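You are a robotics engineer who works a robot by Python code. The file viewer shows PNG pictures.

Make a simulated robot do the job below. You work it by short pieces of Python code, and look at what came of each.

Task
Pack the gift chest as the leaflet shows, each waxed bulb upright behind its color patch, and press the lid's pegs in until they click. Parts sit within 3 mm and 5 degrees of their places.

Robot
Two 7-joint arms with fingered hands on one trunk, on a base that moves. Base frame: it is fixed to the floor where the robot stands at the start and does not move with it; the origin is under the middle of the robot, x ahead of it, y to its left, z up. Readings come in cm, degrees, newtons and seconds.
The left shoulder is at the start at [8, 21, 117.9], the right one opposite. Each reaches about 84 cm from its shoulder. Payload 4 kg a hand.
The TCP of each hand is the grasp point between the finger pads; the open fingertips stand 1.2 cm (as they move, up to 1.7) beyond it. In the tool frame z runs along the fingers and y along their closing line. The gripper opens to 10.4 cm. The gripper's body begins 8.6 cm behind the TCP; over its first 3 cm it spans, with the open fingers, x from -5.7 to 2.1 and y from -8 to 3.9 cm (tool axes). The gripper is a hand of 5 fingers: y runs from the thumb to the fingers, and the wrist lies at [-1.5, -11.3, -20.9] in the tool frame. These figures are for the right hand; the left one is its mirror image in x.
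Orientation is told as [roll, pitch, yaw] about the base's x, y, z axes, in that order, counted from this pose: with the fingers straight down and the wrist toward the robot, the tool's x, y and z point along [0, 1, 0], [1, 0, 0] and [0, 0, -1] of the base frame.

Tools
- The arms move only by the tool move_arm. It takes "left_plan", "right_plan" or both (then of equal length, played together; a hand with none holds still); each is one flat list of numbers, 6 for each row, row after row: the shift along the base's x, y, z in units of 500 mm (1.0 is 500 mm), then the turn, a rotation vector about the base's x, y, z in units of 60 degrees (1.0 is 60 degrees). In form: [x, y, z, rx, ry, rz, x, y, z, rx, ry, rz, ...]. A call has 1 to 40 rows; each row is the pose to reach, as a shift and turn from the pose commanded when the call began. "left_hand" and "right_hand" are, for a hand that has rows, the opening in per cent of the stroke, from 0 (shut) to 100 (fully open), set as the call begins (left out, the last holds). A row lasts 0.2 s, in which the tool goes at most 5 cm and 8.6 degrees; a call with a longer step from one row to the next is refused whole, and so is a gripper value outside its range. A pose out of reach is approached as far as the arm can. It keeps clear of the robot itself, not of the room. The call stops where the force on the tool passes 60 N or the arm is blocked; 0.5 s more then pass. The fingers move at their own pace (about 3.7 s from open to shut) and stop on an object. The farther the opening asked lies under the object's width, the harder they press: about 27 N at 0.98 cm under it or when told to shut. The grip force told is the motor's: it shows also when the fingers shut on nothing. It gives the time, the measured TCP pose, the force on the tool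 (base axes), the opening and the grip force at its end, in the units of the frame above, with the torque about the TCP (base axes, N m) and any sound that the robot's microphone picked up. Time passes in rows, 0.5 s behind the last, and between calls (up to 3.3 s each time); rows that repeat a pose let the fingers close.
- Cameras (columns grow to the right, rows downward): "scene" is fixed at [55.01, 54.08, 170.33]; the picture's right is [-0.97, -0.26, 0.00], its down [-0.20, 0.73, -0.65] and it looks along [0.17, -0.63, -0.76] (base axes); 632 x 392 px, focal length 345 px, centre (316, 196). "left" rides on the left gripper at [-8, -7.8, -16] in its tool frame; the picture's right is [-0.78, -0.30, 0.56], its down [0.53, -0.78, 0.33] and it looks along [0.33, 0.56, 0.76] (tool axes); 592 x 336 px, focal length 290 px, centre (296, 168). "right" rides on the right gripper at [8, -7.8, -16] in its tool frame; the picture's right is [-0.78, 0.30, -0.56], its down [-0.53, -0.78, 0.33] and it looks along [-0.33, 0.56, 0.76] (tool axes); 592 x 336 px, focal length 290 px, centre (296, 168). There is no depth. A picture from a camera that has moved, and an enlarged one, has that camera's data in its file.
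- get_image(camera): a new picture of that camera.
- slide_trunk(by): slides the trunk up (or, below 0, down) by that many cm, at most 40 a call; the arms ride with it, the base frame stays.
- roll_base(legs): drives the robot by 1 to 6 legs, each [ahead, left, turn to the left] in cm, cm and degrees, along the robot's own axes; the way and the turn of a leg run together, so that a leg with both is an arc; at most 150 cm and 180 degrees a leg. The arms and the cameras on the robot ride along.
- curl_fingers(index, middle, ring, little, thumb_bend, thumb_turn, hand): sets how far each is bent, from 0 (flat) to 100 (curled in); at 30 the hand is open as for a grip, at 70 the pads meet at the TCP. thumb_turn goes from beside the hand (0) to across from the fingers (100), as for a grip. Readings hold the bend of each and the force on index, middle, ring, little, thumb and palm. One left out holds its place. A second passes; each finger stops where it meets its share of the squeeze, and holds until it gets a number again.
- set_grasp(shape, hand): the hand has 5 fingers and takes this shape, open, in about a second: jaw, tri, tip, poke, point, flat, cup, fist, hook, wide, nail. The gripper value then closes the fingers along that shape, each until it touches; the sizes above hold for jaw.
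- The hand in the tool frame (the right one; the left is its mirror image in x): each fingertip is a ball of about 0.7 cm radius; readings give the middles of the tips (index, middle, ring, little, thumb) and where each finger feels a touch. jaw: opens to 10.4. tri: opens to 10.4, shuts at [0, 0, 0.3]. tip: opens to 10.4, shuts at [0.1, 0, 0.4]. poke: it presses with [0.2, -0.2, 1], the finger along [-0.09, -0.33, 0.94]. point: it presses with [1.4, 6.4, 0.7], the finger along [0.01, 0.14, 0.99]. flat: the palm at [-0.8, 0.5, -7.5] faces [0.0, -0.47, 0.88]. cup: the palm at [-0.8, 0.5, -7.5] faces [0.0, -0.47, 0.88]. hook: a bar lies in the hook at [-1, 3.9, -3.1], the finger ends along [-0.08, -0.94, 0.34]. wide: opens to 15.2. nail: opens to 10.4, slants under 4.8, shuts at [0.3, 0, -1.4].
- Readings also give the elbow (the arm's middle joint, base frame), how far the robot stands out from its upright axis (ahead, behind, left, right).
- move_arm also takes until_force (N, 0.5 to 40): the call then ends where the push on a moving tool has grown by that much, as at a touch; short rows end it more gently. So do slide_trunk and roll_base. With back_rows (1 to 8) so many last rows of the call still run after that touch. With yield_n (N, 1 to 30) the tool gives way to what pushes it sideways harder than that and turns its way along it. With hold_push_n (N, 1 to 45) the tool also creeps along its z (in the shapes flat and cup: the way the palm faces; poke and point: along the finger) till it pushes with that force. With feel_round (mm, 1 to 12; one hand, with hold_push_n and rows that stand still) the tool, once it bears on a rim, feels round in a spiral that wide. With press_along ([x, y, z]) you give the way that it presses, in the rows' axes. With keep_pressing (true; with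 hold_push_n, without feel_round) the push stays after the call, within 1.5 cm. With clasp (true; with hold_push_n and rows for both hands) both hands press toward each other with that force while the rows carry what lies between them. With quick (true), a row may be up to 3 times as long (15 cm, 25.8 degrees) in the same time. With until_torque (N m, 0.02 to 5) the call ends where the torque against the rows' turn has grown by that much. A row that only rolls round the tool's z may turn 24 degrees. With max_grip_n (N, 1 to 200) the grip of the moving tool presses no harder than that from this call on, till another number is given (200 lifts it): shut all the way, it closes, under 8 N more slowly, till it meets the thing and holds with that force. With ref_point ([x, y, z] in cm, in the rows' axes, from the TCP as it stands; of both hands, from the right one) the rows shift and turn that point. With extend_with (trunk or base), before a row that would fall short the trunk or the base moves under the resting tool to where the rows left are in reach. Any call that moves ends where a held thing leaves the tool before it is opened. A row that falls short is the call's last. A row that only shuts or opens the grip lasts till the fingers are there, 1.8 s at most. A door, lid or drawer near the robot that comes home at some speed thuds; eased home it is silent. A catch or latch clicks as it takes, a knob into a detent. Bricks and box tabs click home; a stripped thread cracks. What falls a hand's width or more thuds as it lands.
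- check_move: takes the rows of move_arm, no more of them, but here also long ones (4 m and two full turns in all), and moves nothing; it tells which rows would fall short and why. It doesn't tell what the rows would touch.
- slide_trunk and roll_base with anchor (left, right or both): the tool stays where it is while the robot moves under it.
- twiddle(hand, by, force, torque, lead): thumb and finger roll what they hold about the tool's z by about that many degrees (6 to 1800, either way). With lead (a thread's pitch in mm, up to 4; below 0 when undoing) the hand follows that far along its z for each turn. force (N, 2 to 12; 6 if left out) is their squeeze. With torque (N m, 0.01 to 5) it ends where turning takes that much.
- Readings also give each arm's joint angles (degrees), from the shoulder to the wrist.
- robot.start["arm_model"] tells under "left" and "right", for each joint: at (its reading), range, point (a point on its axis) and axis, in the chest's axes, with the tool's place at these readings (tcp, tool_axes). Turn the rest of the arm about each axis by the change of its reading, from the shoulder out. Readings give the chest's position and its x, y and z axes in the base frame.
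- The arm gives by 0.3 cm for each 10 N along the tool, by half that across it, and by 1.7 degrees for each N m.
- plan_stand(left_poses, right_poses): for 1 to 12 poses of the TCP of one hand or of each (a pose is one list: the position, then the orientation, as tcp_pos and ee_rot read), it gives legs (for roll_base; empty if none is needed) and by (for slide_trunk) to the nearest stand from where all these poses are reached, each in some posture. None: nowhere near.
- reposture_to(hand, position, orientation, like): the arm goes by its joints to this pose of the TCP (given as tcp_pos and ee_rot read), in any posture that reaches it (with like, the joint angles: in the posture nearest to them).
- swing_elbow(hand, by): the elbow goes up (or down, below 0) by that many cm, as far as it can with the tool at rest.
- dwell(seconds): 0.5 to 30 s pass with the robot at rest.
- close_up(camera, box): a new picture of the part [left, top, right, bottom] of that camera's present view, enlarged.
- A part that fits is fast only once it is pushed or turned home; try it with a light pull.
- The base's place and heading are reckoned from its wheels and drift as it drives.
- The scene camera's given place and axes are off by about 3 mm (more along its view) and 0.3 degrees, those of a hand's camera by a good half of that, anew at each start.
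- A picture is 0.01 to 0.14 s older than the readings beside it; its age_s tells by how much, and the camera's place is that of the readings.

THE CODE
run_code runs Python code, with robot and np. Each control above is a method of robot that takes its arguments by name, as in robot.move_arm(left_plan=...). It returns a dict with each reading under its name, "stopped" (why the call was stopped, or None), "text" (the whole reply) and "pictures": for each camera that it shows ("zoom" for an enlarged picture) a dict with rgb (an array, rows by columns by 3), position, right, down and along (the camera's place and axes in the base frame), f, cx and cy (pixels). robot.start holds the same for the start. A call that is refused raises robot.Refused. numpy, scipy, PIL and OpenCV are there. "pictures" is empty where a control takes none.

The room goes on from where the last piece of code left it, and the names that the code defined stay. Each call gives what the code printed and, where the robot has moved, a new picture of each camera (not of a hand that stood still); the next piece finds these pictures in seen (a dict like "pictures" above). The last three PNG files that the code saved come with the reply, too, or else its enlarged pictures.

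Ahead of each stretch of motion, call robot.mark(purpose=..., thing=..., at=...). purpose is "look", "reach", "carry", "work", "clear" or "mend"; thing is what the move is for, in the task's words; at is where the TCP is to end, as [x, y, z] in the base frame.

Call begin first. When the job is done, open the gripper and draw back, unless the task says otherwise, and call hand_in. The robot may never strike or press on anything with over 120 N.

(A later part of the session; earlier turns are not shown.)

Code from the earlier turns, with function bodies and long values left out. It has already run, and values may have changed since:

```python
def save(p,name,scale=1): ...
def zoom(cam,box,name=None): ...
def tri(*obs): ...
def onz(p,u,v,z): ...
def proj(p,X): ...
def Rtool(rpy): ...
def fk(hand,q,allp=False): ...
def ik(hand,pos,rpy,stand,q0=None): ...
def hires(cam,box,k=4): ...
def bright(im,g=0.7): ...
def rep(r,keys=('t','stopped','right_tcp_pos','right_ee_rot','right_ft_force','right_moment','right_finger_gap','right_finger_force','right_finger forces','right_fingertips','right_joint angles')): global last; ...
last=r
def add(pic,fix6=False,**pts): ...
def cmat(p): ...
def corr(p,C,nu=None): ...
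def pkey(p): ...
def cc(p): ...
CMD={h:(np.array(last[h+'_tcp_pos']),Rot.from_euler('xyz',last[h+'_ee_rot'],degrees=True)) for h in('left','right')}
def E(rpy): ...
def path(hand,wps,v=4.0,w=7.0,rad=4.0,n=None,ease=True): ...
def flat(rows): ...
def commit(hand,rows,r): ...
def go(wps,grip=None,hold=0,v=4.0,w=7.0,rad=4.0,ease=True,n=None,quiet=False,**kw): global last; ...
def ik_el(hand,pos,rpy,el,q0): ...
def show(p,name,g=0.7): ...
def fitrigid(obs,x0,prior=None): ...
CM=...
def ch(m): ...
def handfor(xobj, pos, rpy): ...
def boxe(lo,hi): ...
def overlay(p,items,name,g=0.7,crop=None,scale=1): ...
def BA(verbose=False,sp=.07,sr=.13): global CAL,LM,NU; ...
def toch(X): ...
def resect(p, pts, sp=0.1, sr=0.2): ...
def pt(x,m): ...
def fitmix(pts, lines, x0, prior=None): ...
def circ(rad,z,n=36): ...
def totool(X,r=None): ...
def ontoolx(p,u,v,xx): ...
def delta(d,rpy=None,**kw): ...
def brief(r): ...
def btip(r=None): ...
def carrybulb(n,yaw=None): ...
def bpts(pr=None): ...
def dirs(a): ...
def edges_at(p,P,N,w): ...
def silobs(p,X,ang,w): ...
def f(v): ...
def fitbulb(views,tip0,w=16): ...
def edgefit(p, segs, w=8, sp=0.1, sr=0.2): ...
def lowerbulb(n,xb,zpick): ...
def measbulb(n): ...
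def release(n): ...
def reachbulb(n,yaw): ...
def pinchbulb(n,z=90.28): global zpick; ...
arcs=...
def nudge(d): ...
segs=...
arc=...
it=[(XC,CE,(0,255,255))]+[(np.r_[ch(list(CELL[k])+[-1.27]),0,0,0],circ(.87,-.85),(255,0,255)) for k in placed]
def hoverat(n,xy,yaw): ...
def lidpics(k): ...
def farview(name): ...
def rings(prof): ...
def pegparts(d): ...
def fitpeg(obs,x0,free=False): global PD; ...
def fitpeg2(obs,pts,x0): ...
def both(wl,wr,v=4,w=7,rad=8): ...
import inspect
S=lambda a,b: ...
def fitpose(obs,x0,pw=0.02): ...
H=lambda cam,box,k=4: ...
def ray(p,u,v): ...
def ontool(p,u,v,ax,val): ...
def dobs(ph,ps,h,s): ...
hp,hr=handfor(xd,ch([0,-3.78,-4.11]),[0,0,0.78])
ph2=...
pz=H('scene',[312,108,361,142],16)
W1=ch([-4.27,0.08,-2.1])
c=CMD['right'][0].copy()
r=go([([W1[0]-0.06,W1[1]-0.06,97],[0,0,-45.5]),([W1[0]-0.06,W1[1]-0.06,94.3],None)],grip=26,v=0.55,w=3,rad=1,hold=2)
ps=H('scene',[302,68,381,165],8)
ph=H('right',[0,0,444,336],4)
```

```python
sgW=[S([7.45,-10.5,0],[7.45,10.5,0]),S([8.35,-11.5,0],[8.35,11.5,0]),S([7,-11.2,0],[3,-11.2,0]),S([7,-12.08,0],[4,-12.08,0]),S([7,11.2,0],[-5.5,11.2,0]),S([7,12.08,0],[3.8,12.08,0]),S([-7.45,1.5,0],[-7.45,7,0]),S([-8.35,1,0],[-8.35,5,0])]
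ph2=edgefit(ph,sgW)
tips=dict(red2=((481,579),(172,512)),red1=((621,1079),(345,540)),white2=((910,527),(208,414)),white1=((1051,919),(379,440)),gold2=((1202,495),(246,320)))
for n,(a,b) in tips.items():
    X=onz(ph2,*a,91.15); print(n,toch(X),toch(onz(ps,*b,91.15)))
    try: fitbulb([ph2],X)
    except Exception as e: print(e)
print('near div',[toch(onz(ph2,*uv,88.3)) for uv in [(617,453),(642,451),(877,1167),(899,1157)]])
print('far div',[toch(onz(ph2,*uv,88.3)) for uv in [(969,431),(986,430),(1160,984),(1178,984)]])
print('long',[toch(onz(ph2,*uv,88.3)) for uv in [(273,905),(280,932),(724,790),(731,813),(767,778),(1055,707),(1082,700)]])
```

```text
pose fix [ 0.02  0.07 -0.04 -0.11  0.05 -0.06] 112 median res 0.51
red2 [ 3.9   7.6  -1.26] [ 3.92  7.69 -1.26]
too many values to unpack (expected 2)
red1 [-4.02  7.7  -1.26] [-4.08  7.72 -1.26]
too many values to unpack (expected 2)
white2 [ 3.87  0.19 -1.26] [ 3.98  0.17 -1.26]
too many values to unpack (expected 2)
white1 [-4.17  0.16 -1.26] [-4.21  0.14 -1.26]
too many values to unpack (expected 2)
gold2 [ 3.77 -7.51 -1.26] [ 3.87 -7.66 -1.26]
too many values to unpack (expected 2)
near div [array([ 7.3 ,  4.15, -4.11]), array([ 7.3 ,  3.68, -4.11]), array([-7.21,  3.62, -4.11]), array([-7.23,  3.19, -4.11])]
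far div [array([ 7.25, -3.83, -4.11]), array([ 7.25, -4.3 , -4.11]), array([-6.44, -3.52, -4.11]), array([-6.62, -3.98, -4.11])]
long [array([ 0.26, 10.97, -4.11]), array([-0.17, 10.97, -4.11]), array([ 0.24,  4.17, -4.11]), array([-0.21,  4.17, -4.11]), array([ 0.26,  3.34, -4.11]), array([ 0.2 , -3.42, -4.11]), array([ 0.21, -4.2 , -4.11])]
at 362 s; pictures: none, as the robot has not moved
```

```python
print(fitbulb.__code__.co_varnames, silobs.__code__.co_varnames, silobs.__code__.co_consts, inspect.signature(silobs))
print(arc, arcs if len(str(arcs))<600 else str(arcs)[:600])
```

```text
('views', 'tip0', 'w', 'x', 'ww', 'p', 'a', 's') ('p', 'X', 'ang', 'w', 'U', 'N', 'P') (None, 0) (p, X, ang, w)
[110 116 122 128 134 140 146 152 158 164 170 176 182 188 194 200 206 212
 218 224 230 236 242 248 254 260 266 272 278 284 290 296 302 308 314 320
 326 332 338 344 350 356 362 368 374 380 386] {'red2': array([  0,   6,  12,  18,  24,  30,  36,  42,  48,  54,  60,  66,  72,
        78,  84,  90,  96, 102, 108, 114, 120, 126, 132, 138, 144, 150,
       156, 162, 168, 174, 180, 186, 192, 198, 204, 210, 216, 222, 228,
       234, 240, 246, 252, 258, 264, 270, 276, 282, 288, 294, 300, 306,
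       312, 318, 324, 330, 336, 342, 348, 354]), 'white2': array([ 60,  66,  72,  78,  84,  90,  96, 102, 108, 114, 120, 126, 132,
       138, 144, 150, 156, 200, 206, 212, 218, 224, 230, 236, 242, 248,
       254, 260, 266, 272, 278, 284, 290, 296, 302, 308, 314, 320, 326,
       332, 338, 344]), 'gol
at 362 s; pictures: none, as the robot has not moved
```

```python
full=np.arange(0,360,6)
BX={}
for n,(a,b) in tips.items():
    X=onz(ph2,*a,91.15); print(n,end=' ')
    BX[n]=fitbulb([(ph2,arcs.get(n,full))],X)
print({k:(v[0],v[-1],len(v)) for k,v in arcs.items()})
```

```text
red2 bulb [ 3.89  7.55 -1.26] median res 0.04
red1 bulb [-4.06  7.67 -1.26] median res 0.07
white2 bulb [ 3.88  0.12 -1.26] median res 0.52
white1 bulb [-4.23  0.05 -1.26] median res 0.42
gold2 bulb [ 3.7  -7.62 -1.26] median res 0.39
{'red2': (np.int64(0), np.int64(354), 60), 'white2': (np.int64(60), np.int64(344), 42), 'gold2': (np.int64(70), np.int64(134), 17), 'red1': (np.int64(-30), np.int64(198), 39), 'white1': (np.int64(-50), np.int64(148), 34), 'gold1': (np.int64(40), np.int64(320), 36)}
at 362 s; pictures: none, as the robot has not moved
```

```python
W1=ch([-4.22,0.07,-2.1])
r=go([([W1[0]-0.04,W1[1]-0.05,90.3],None)],grip=22,v=2.0,quiet=True); print(r['right_tcp_pos'],totool(W1),r['right_ft_force'])
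assert abs(totool(W1)[0]-0.07)<0.25
r=go([],grip=0,max_grip_n=10)
ph=H('right',[0,0,444,336],4); ph2=edgefit(ph,sgW[:6]); overlay(ph2,it,'b.png',g=0.6)
xb=fitbulb([(ph2,np.arange(130,300,6))],ch([-4.22,0.07,-1.26]))
```

```text
[70.33, -50.87, 90.51] [ 0.15 -0.07  0.2 ] [-0.5, 0.3, 0.0]
t 365.3
stopped None
right_tcp_pos [70.33, -50.86, 90.5]
right_ee_rot [-0.2, 0.0, -45.7]
right_ft_force [-0.6, 0.8, 0.5]
right_moment [0.02, -0.05, 0.01]
right_finger_gap 1.48
right_finger_force 10.1
right_finger forces [8.5, 0.1, 0.1, 0.1, 8.5, 0.0]
right_fingertips [[-0.12, 1.26, 0.42], [-0.78, -0.23, -5.33], [-2.45, -0.67, -6.1], [-3.58, -0.68, -6.65], [0.08, -1.46, 0.28]]
right_joint angles [77.8, 83.0, -117.5, 89.4, 39.9, -51.2, 84.8]
* left_mean force [-0.09, -0.08, 0.07]
* right_mean force [-0.1, 0.18, 0.06]
* right_touch [[0.05, 0.92, 0.46], None, None, None, [0.06, -0.99, 0.44]]
* right joints allow a turn about the tool's z of [140.0, -30.0]
cmd [ 70.35 -50.77  90.3 ] [  0.    0.  -45.5]
pose fix [-0.03  0.05  0.08 -0.1  -0.03  0.08] 68 median res 0.57
bulb [-4.2   0.11 -1.26] median res 1.47
at 365 s; pictures: scene, right, b.png
```

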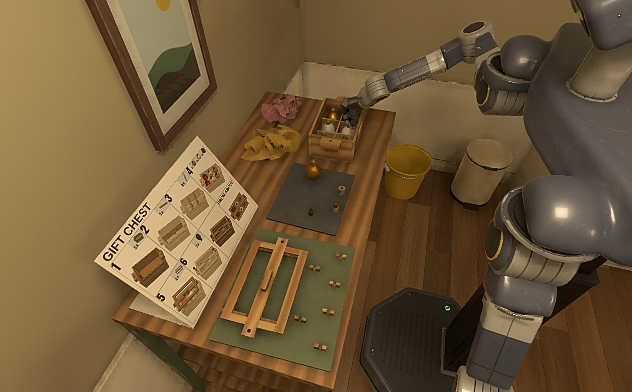

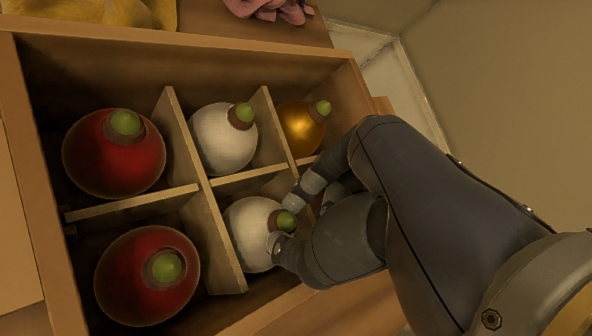

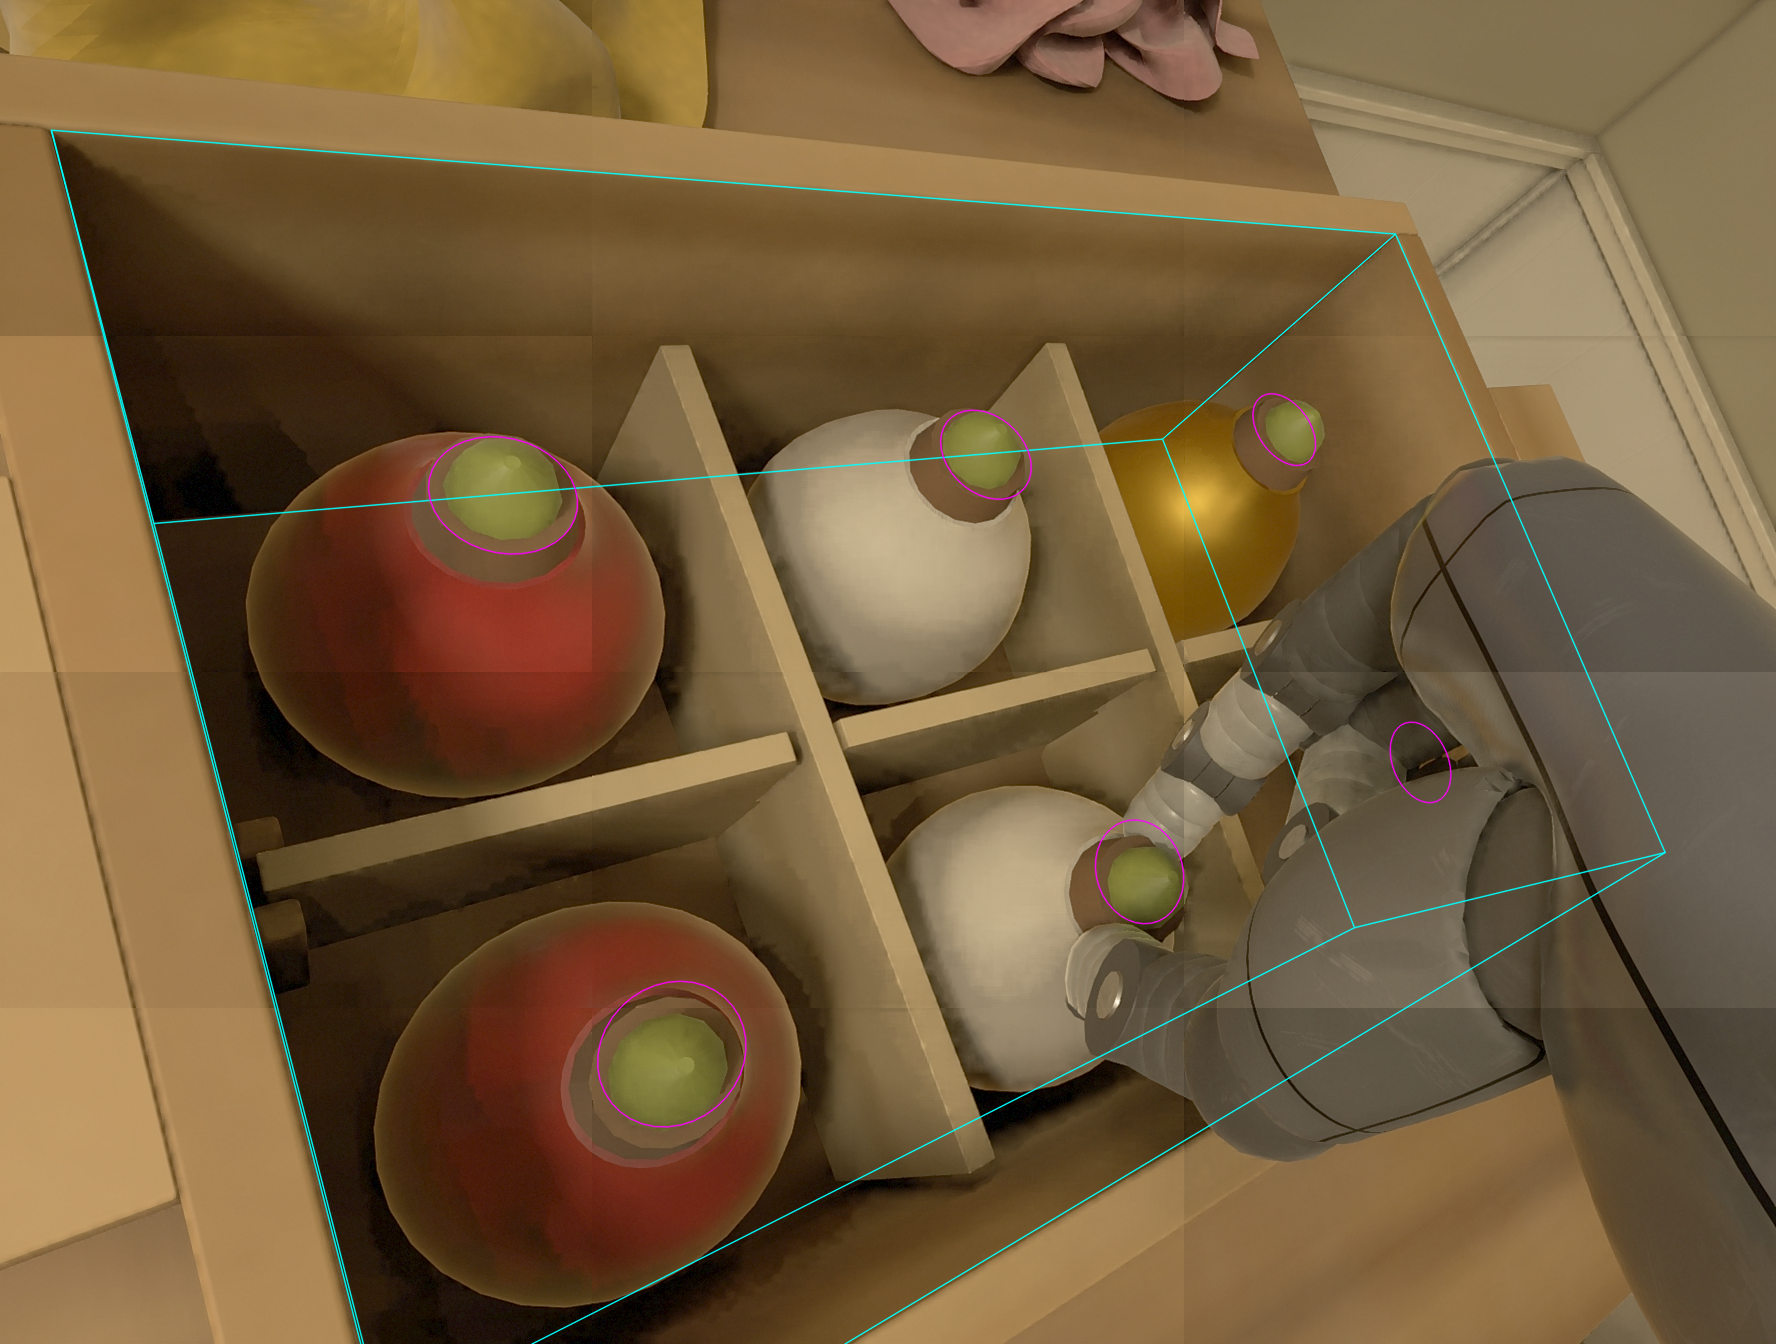

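```python
c=CMD['right'][0].copy(); t0_=np.array(last['right_tcp_pos'])
r=go([(c+[0.05,0,0.5],None),(c+[0.39,-0.08,0.5],None),(c+[0.39,-0.08,0.0],None)],v=0.35,rad=0.15,quiet=True)
print(np.array(r['right_tcp_pos'])-t0_,r['right_ft_force'])
ph=H('right',[0,0,444,336],4); ph2=edgefit(ph,sgW[:6]); overlay(ph2,it,'b.png',g=0.6,crop=(700,600,1400,1200))
xb=fitbulb([(ph2,np.arange(130,300,6))],ch([-3.85,0.0,-1.26]))
ps=H('scene',[302,68,381,165],8); overlay(ps,it,'a.png')
```

```text
[ 0.39  0.01 -0.08] [-0.2, 0.0, 0.2]
pose fix [-0.05  0.    0.12  0.13 -0.03  0.11] 68 median res 0.48
bulb [-3.88 -0.05 -1.26] median res 0.96
at 367 s; pictures: scene, right, b.png, a.png
```

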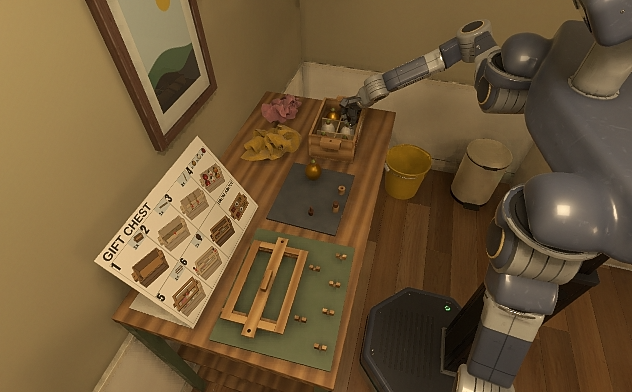

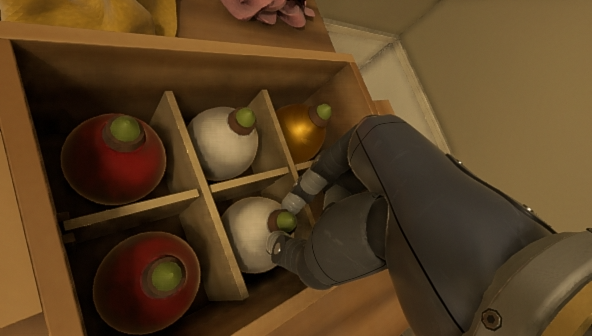

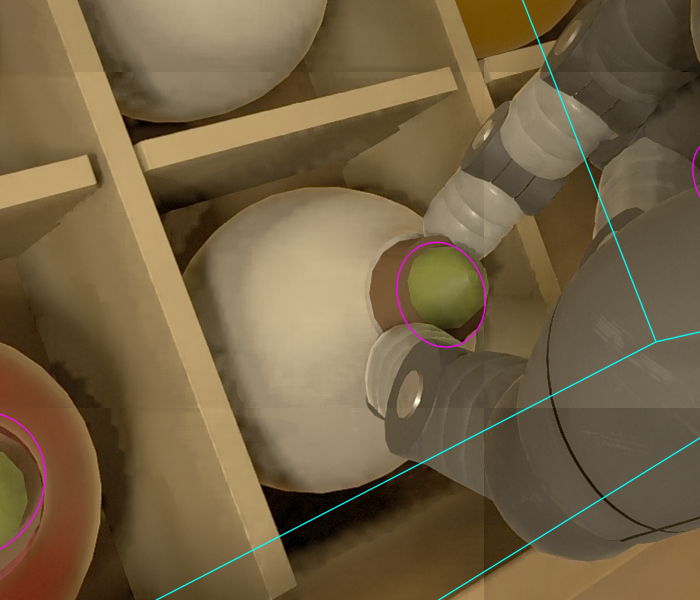

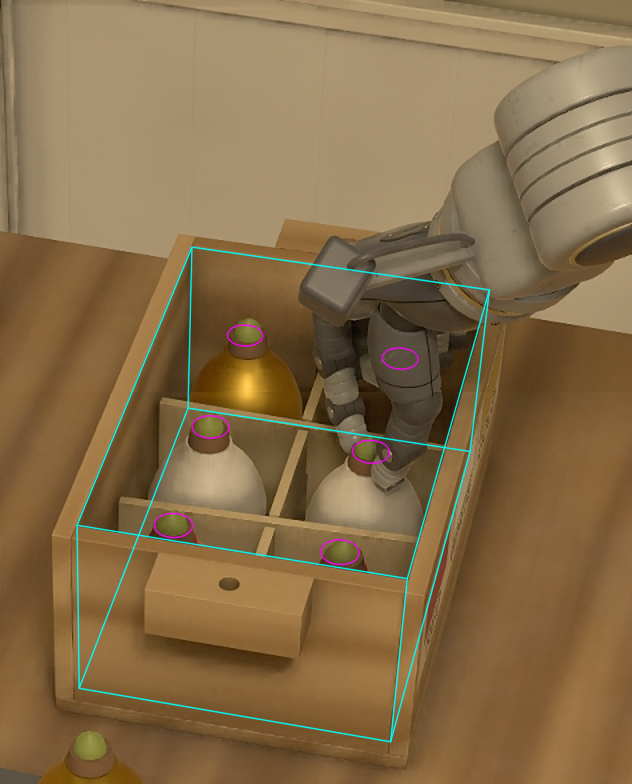

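```python
r=go([],grip=23,quiet=True)
R1=ch([-4.05,7.68,-2.1]); c=CMD['right'][0].copy()
robot.mark(purpose="mend", thing="red bulb", at=[float(R1[0]),float(R1[1]),90.35])
tg=np.array([R1[0]-0.03,R1[1]-0.03,90.3])
r=go([([c[0],c[1],94],None),([tg[0],tg[1],94],None),(tg,None)],v=2.0,rad=1.2,quiet=True); print(r['right_tcp_pos'],totool(R1),r['right_ft_force'],r['right_finger forces'])
ph=H('right',[0,0,444,336],4); overlay(ph,it,'b.png',g=0.6)
ps=H('scene',[302,68,381,165],8); overlay(ps,it,'a.png')
```

```text
[70.48, -43.2, 90.5] [ 0.05 -0.08  0.19] [-0.3, 0.4, -0.4] [0.0, 0.0, 0.0, 0.1, 0.1, 0.1]
at 371 s; pictures: scene, right, b.png, a.png
```

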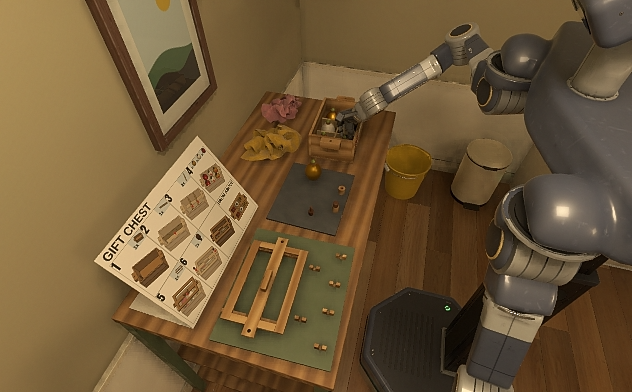

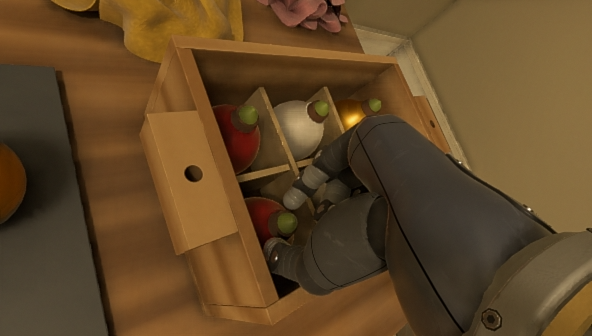

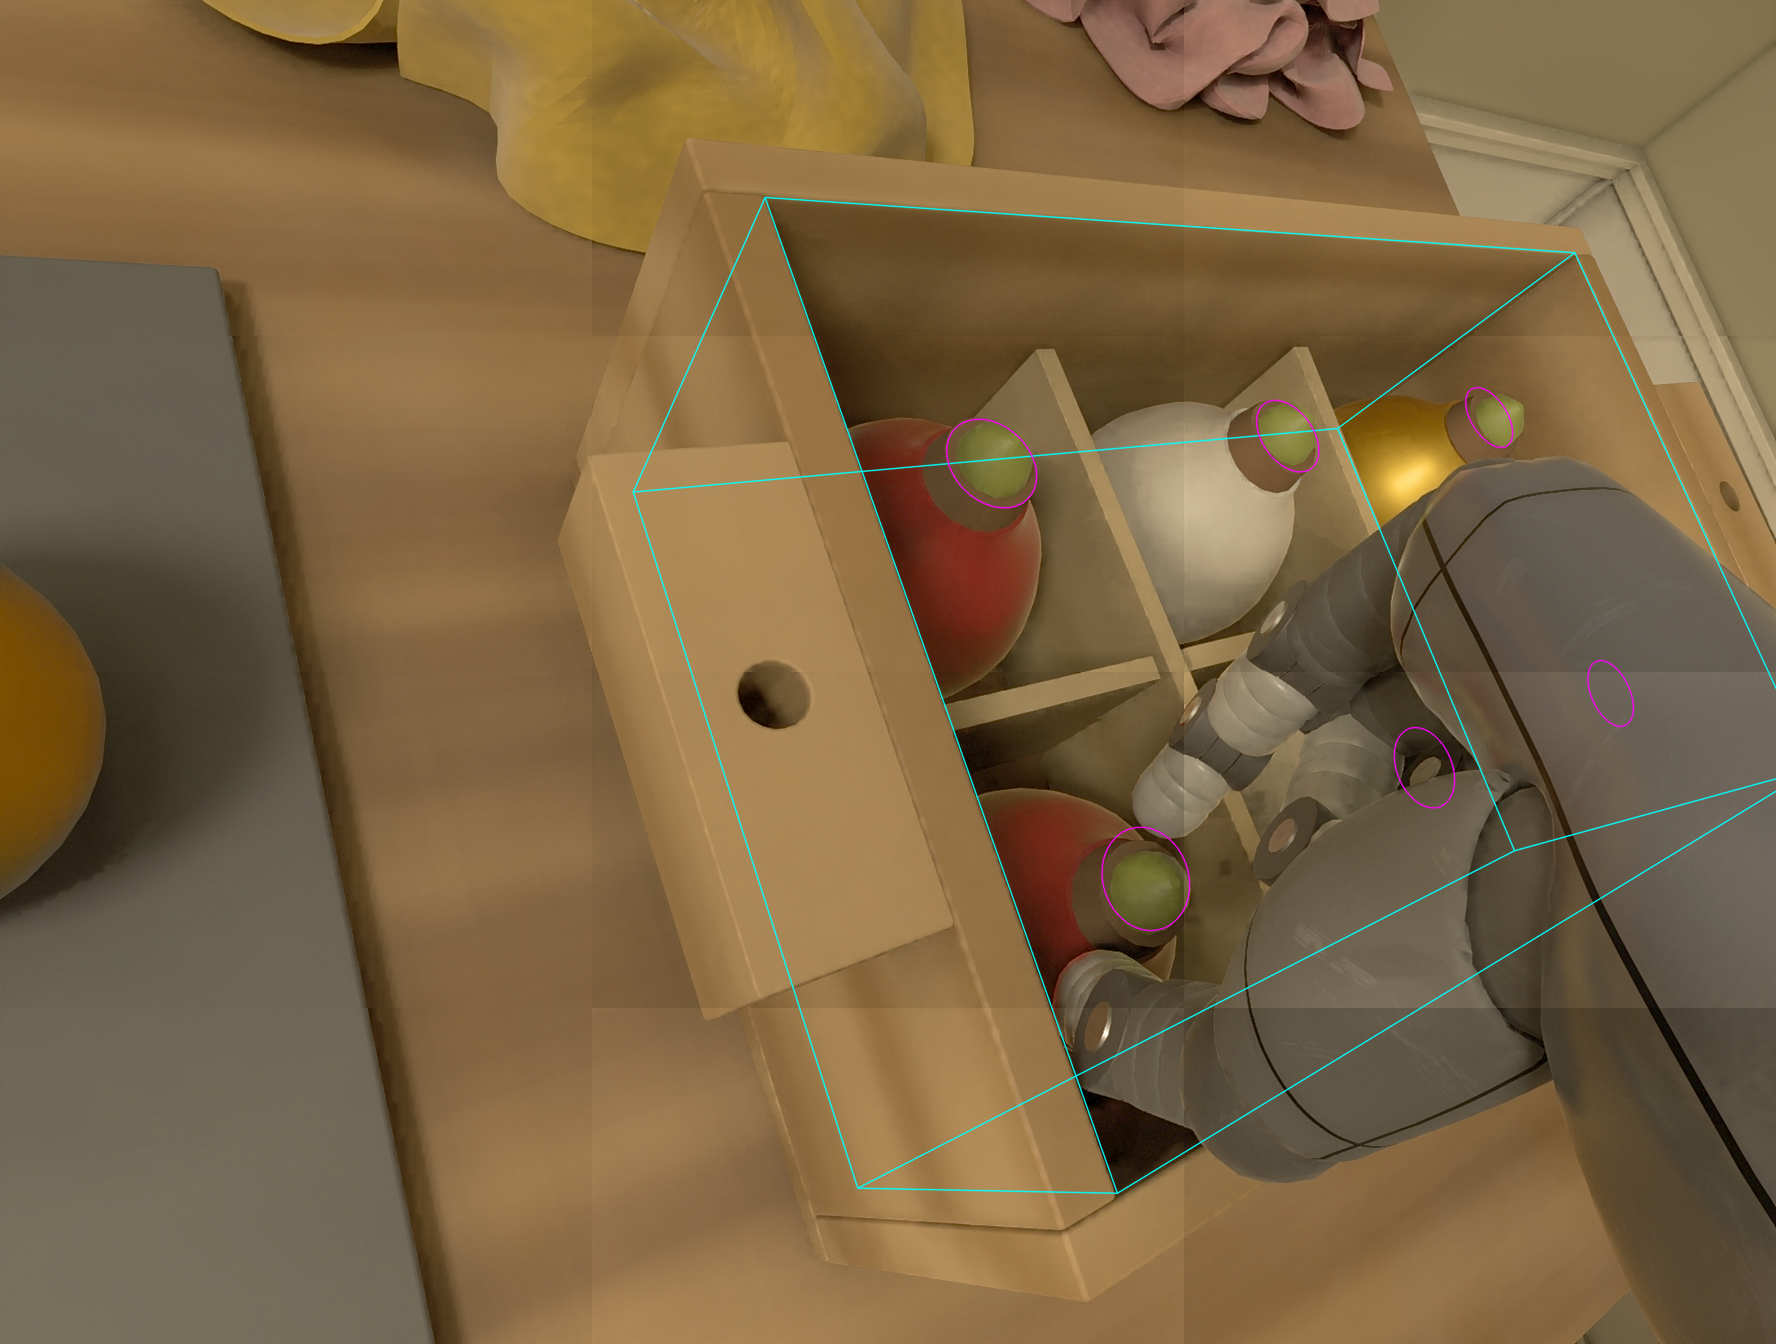

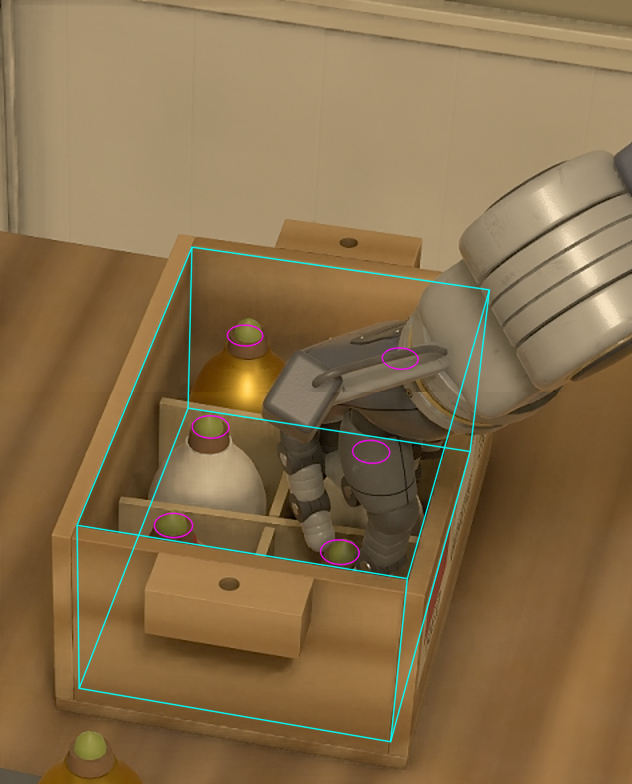

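```python
sgR=[S([7.45,-10.5,0],[7.45,10.5,0]),S([8.35,-11.5,0],[8.35,11.5,0]),S([7,11.2,0],[-7,11.2,0]),S([7,-12.08,0],[4,-12.08,0]),S([-7.45,10.2,0],[-7.45,11,0]),S([-8.35,10,0],[-8.35,11.8,0])]
ph2=edgefit(ph,sgR); print('before',toch(onz(ph2,1175,888,91.15)))
r=go([],grip=0,max_grip_n=10,quiet=True)
c=CMD['right'][0].copy(); t0_=np.array(last['right_tcp_pos'])
r=go([(c+[0.03,0,0.5],None),(c+[0.17,-0.1,0.5],None),(c+[0.17,-0.1,0.0],None)],v=0.35,rad=0.1,quiet=True)
print(np.array(r['right_tcp_pos'])-t0_,r['right_ft_force'])
ph=H('right',[0,0,444,336],4); ph2=edgefit(ph,sgR); overlay(ph2,it,'b.png',g=0.6,crop=(700,600,1400,1200))
xb=fitbulb([(ph2,np.arange(255,305,3))],ch([-3.85,7.58,-1.26]))
ps=H('scene',[302,68,381,165],8); overlay(ps,it,'a.png')
```

```text
pose fix [-0.   -0.04 -0.07 -0.01  0.    0.05] 84 median res 0.44
before [-4.13  7.7  -1.26]
[ 0.13 -0.04  0.05] [-0.5, 0.2, 3.3]
pose fix [-0.02 -0.04  0.06 -0.06 -0.04  0.01] 84 median res 0.45
bulb [-3.94  7.69 -1.26] median res 1.44
at 374 s; pictures: scene, right, b.png, a.png
```

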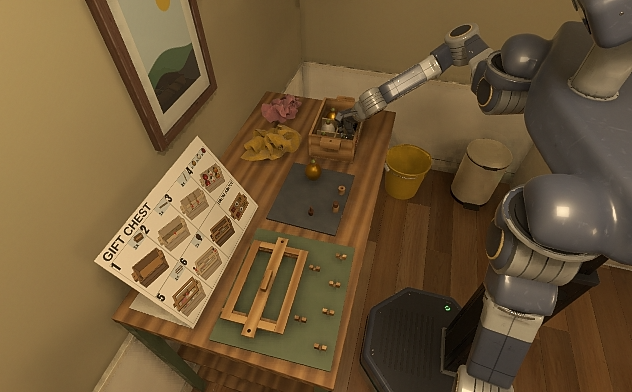

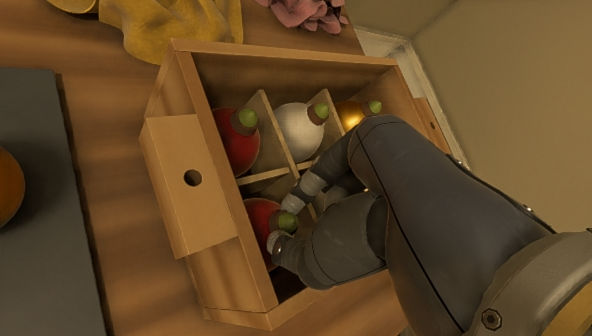

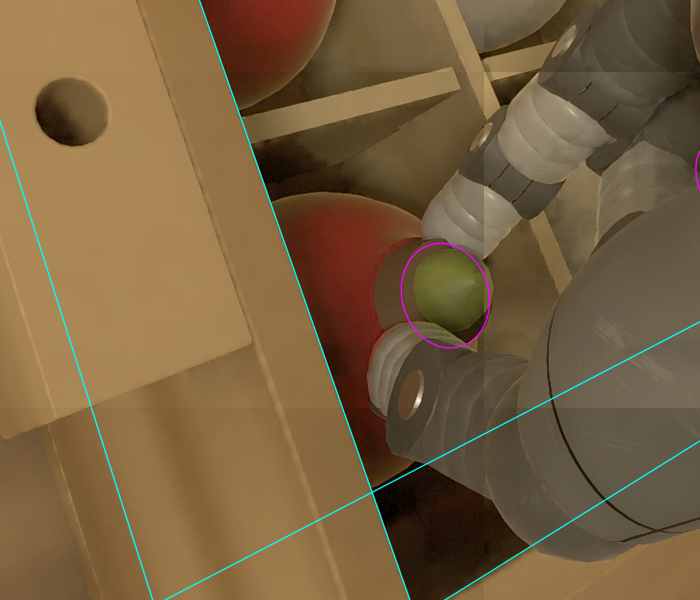

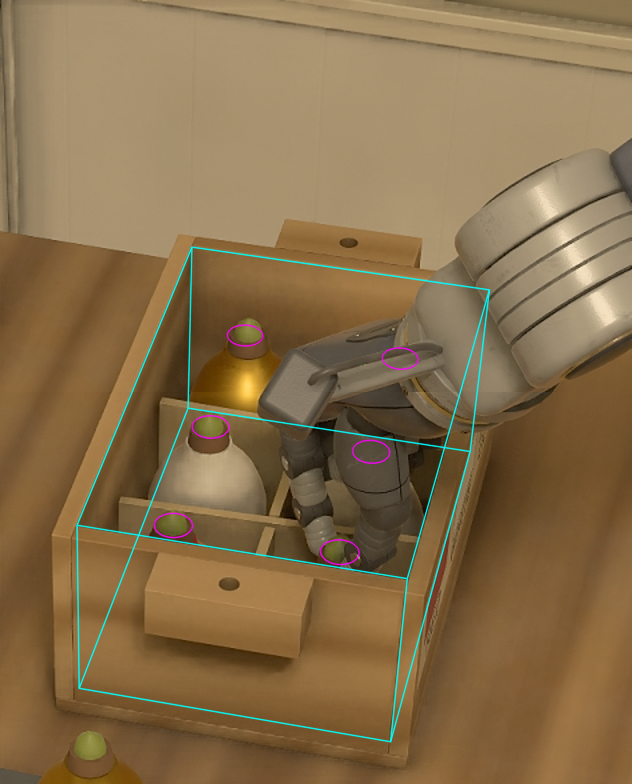

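```python
print('tip',toch(onz(ph2,1178,884,91.15)))
r=go([],grip=22,quiet=True)
GM=np.array([78.17,-27.86,90.3]); c=CMD['right'][0].copy()
robot.mark(purpose="mend", thing="gold bulb", at=[78.12,-27.9,90.3])
r=go([([c[0],c[1],96],None),([78.12,-27.9,96],None),([78.12,-27.9,90.2],None)],v=3.0,rad=1.8,quiet=True); print(r['right_tcp_pos'],totool(GM),r['right_ft_force'],r['right_finger forces'])
ph=H('right',[148,168,370,336],4); show(ph,'b.png')
print(proj(ph,GM+[0,0,0.8]))
```

```text
tip [-3.87  7.52 -1.26]
[78.16, -28.08, 90.25] [ 0.16 -0.15 -0.05] [0.3, -0.9, -0.2] [0.0, 0.1, 0.1, 0.1, 0.1, 0.0]
[600.22300029 211.66555083]
at 378 s; pictures: scene, right, b.png
```

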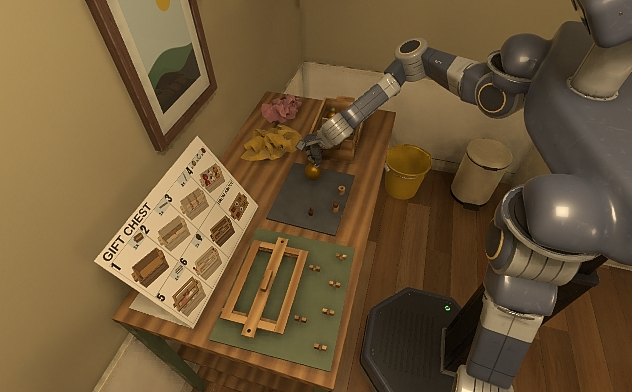

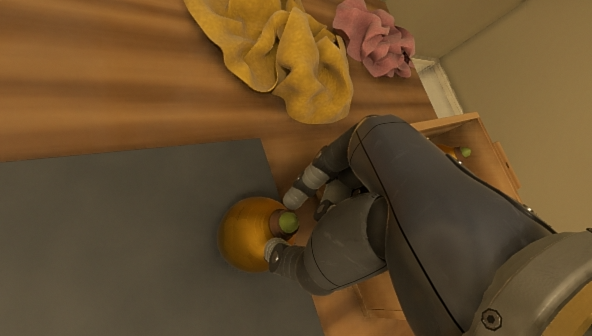

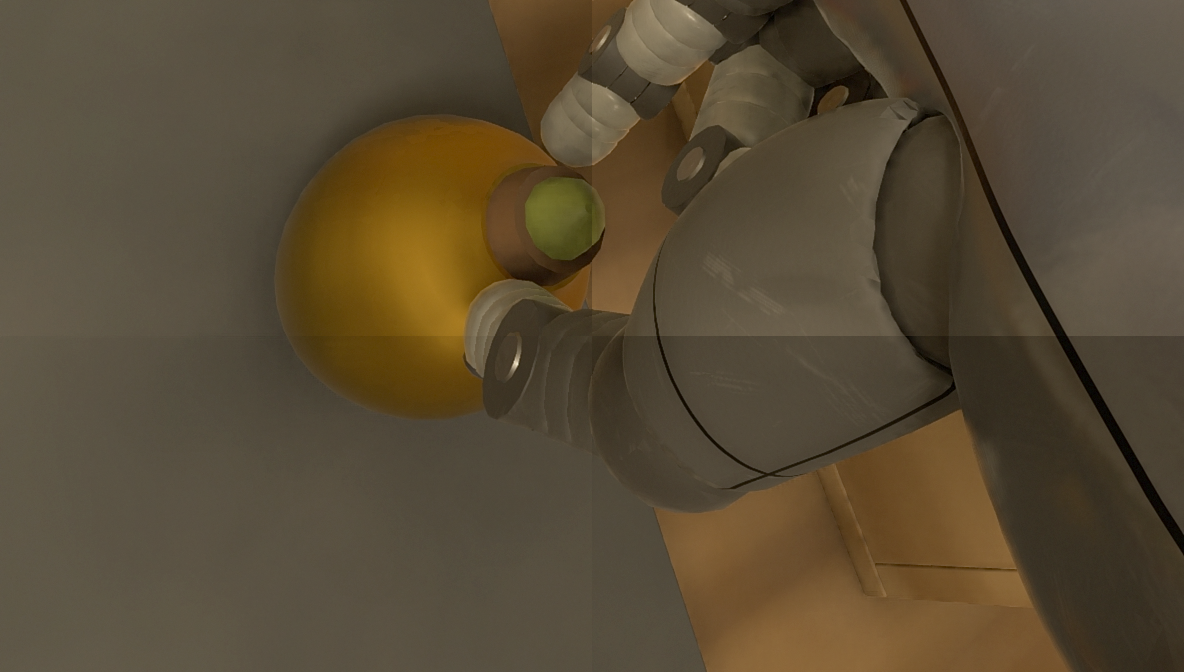

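```python
r=go([],grip=0,max_grip_n=10,quiet=True); print(r['right_finger forces'],r['right_touch'],r['right_fingertips'][0],r['right_fingertips'][4])
assert r['right_finger forces'][0]>5
G1=ch([-3.83,-7.55,-2.1]); tg=G1+[-0.03,-0.1,0]
robot.mark(purpose="mend", thing="gold bulb", at=[float(x) for x in tg])
c=CMD['right'][0].copy()
r=go([([c[0],c[1],103.5],None),([tg[0],tg[1],103.5],None),([tg[0],tg[1],90.8],None)],v=3.0,rad=2.3)
ph=H('right',[0,0,444,336],4); ph2=edgefit(ph,segs); overlay(ph2,it,'b.png',g=0.6)
dz=r['right_tcp_pos'][2]-90.3
xb=fitbulb([(ph2,np.arange(100,300,6))],ch([-3.85,-7.58,-1.26+dz]))
```

```text
[9.0, 0.1, 0.1, 0.0, 8.8, 0.0] [[0.02, 0.78, 0.48], None, None, None, [0.04, -1.02, 0.31]] [0.05, 1.25, 0.44] [-0.03, -1.5, 0.23]
t 384.8
stopped None
right_tcp_pos [70.8, -58.71, 90.71]
right_ee_rot [-0.2, 0.0, -45.7]
right_ft_force [0.2, -0.8, -2.1]
right_moment [0.01, 0.0, -0.04]
right_finger_gap 1.5
right_finger_force 10.5
right_finger forces [8.7, 0.1, 0.0, 0.0, 8.8, 0.0]
right_fingertips [[0.05, 1.25, 0.44], [-0.79, -0.25, -5.75], [-2.46, -0.47, -6.48], [-3.72, -0.57, -7.09], [-0.03, -1.5, 0.23]]
right_joint angles [82.2, 77.8, -109.0, 76.7, 46.6, -46.1, 63.2]
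* right_touch [[0.15, 0.8, 0.44], None, None, None, [0.07, -1.0, 0.3]]
* right joints allow a turn about the tool's z of [110.0, -20.0]
cmd [ 70.85 -58.43  90.8 ] [  0.    0.  -45.5]
pose fix [-0.08 -0.06 -0.02 -0.05 -0.19  0.02] 96 median res 0.52
bulb [-3.94 -7.53 -0.85] median res 1.23
at 385 s; pictures: scene, right, b.png
```

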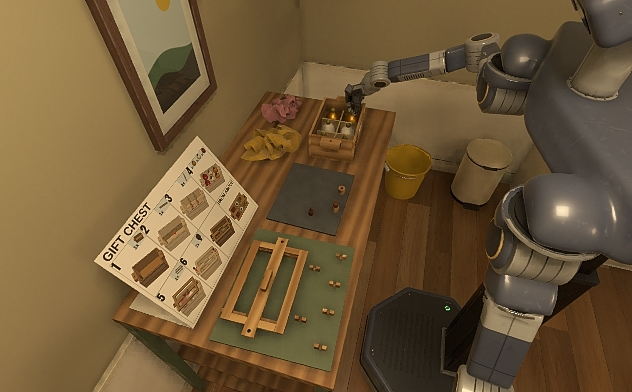

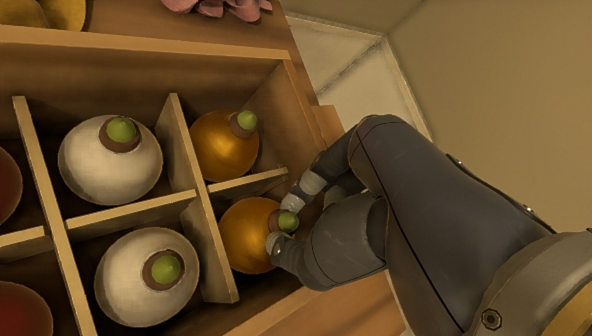

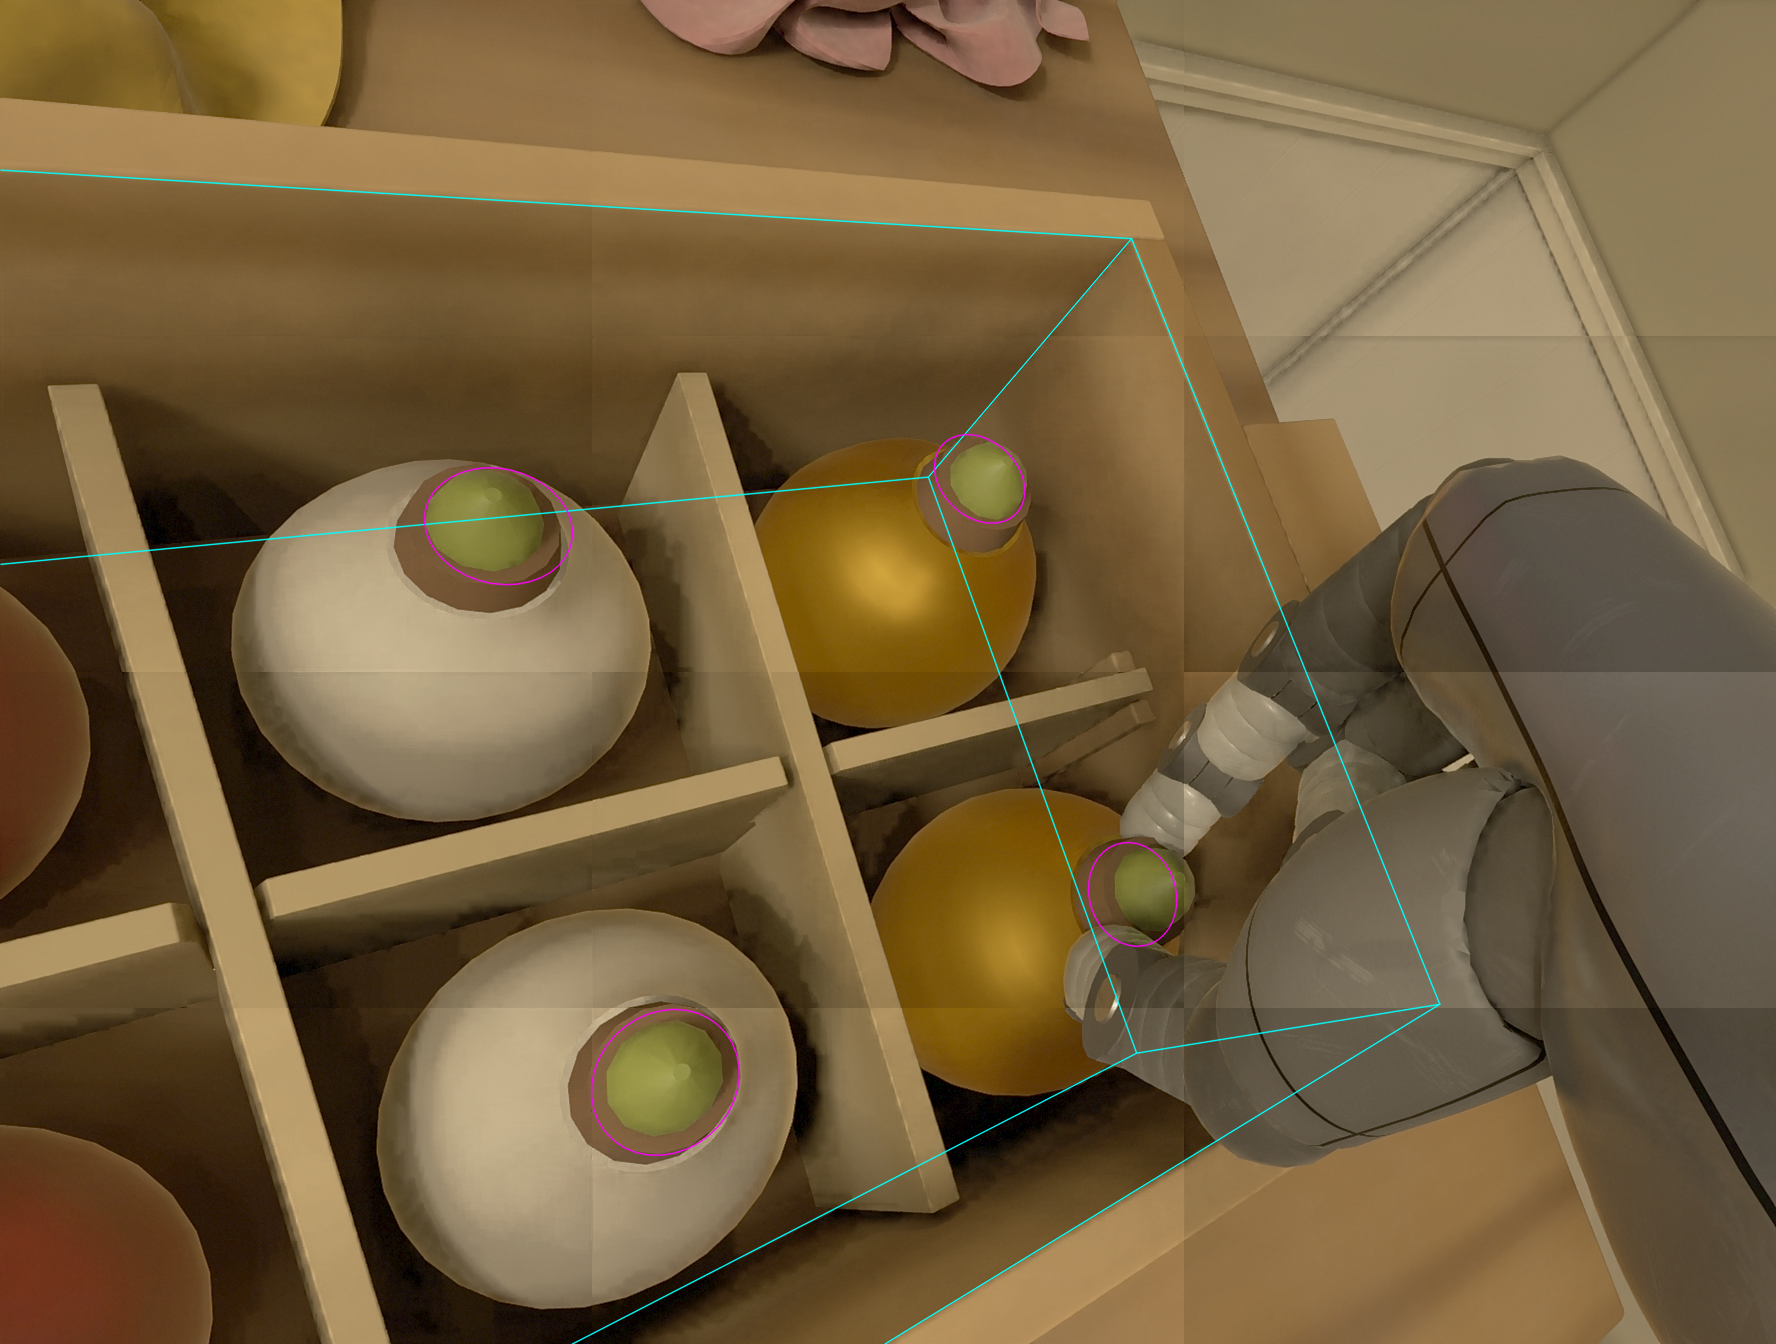

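```python
print('tip',toch(onz(ph2,1180,880,91.15+dz)))
c=CMD['right'][0].copy()
r=go([(c+[0.08,-0.17,-0.15],None),([c[0]+0.08,c[1]-0.17,90.2],None)],v=0.3,rad=0.05,quiet=True); print(r['right_tcp_pos'],r['right_ft_force'])
ph=H('right',[0,0,444,336],4); ph2=edgefit(ph,segs); overlay(ph2,it,'b.png',g=0.6,crop=(700,600,1400,1200))
xb=fitbulb([(ph2,np.arange(100,300,6))],ch([-3.85,-7.58,-1.26]))
ps=H('scene',[302,68,381,165],8); overlay(ps,it,'a.png')
```

```text
tip [-3.92 -7.65 -0.85]
[70.87, -58.69, 90.4] [-0.4, 0.3, -0.6]
pose fix [-0.08  0.05 -0.03  0.02 -0.26  0.09] 94 median res 0.63
bulb [-3.87 -7.65 -1.26] median res 0.68
at 386 s; pictures: scene, right, b.png, a.png
```

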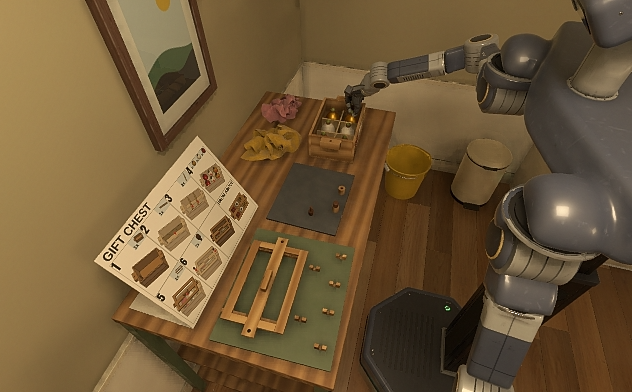

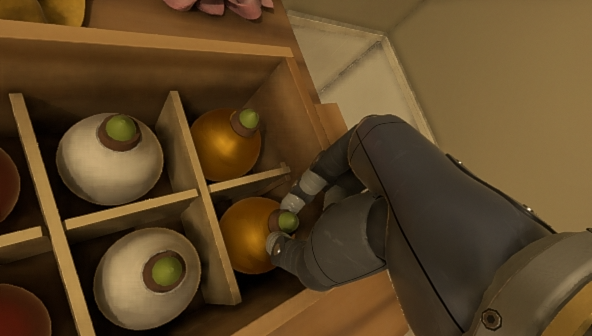

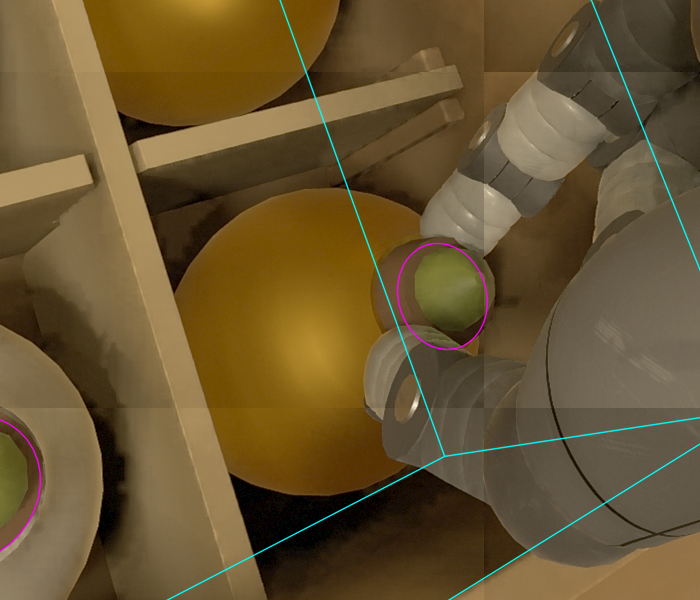

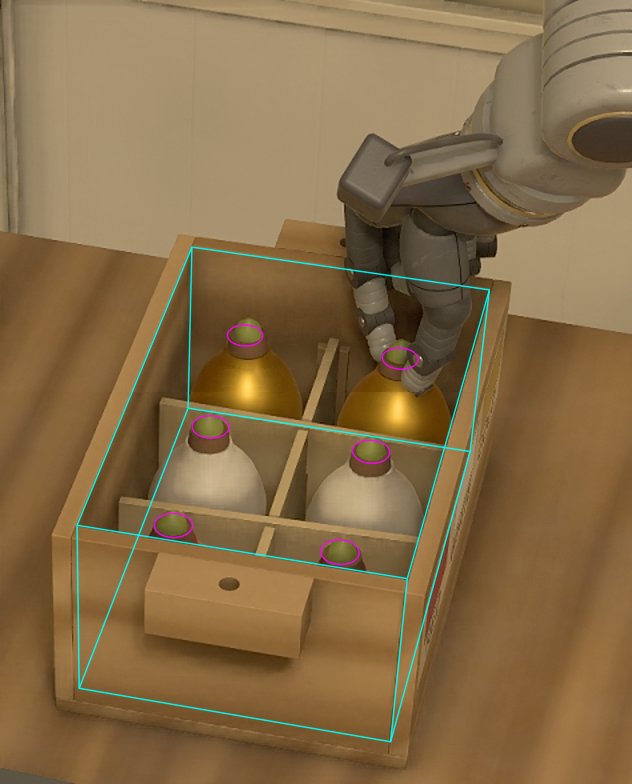

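```python
c=CMD['right'][0].copy()
r=go([(c+[0,0.02,-0.14],None)],v=0.3,quiet=True); print(r['right_tcp_pos'],r['right_ft_force'])
r=go([],grip=23,quiet=True)
robot.mark(purpose="mend", thing="lid", at=[79.45,15.35,86.2])
r=go([([c[0],c[1],94.5],None),([71.5,-53,98.5],[0,0,-40])],v=2.5,rad=1.8,quiet=True)
ps=H('scene',[302,68,381,165],8); ph=H('right',[0,0,444,336],4)
ph2=edgefit(ph,sgW[:6])
overlay(ps,it,'a.png'); overlay(ph2,it,'b.png',g=0.6)
```

```text
[70.77, -58.59, 90.29] [-0.1, -0.7, -0.7]
pose fix [-0.01 -0.08 -0.03  0.   -0.03  0.06] 69 median res 0.41
at 390 s; pictures: scene, right, a.png, b.png
```

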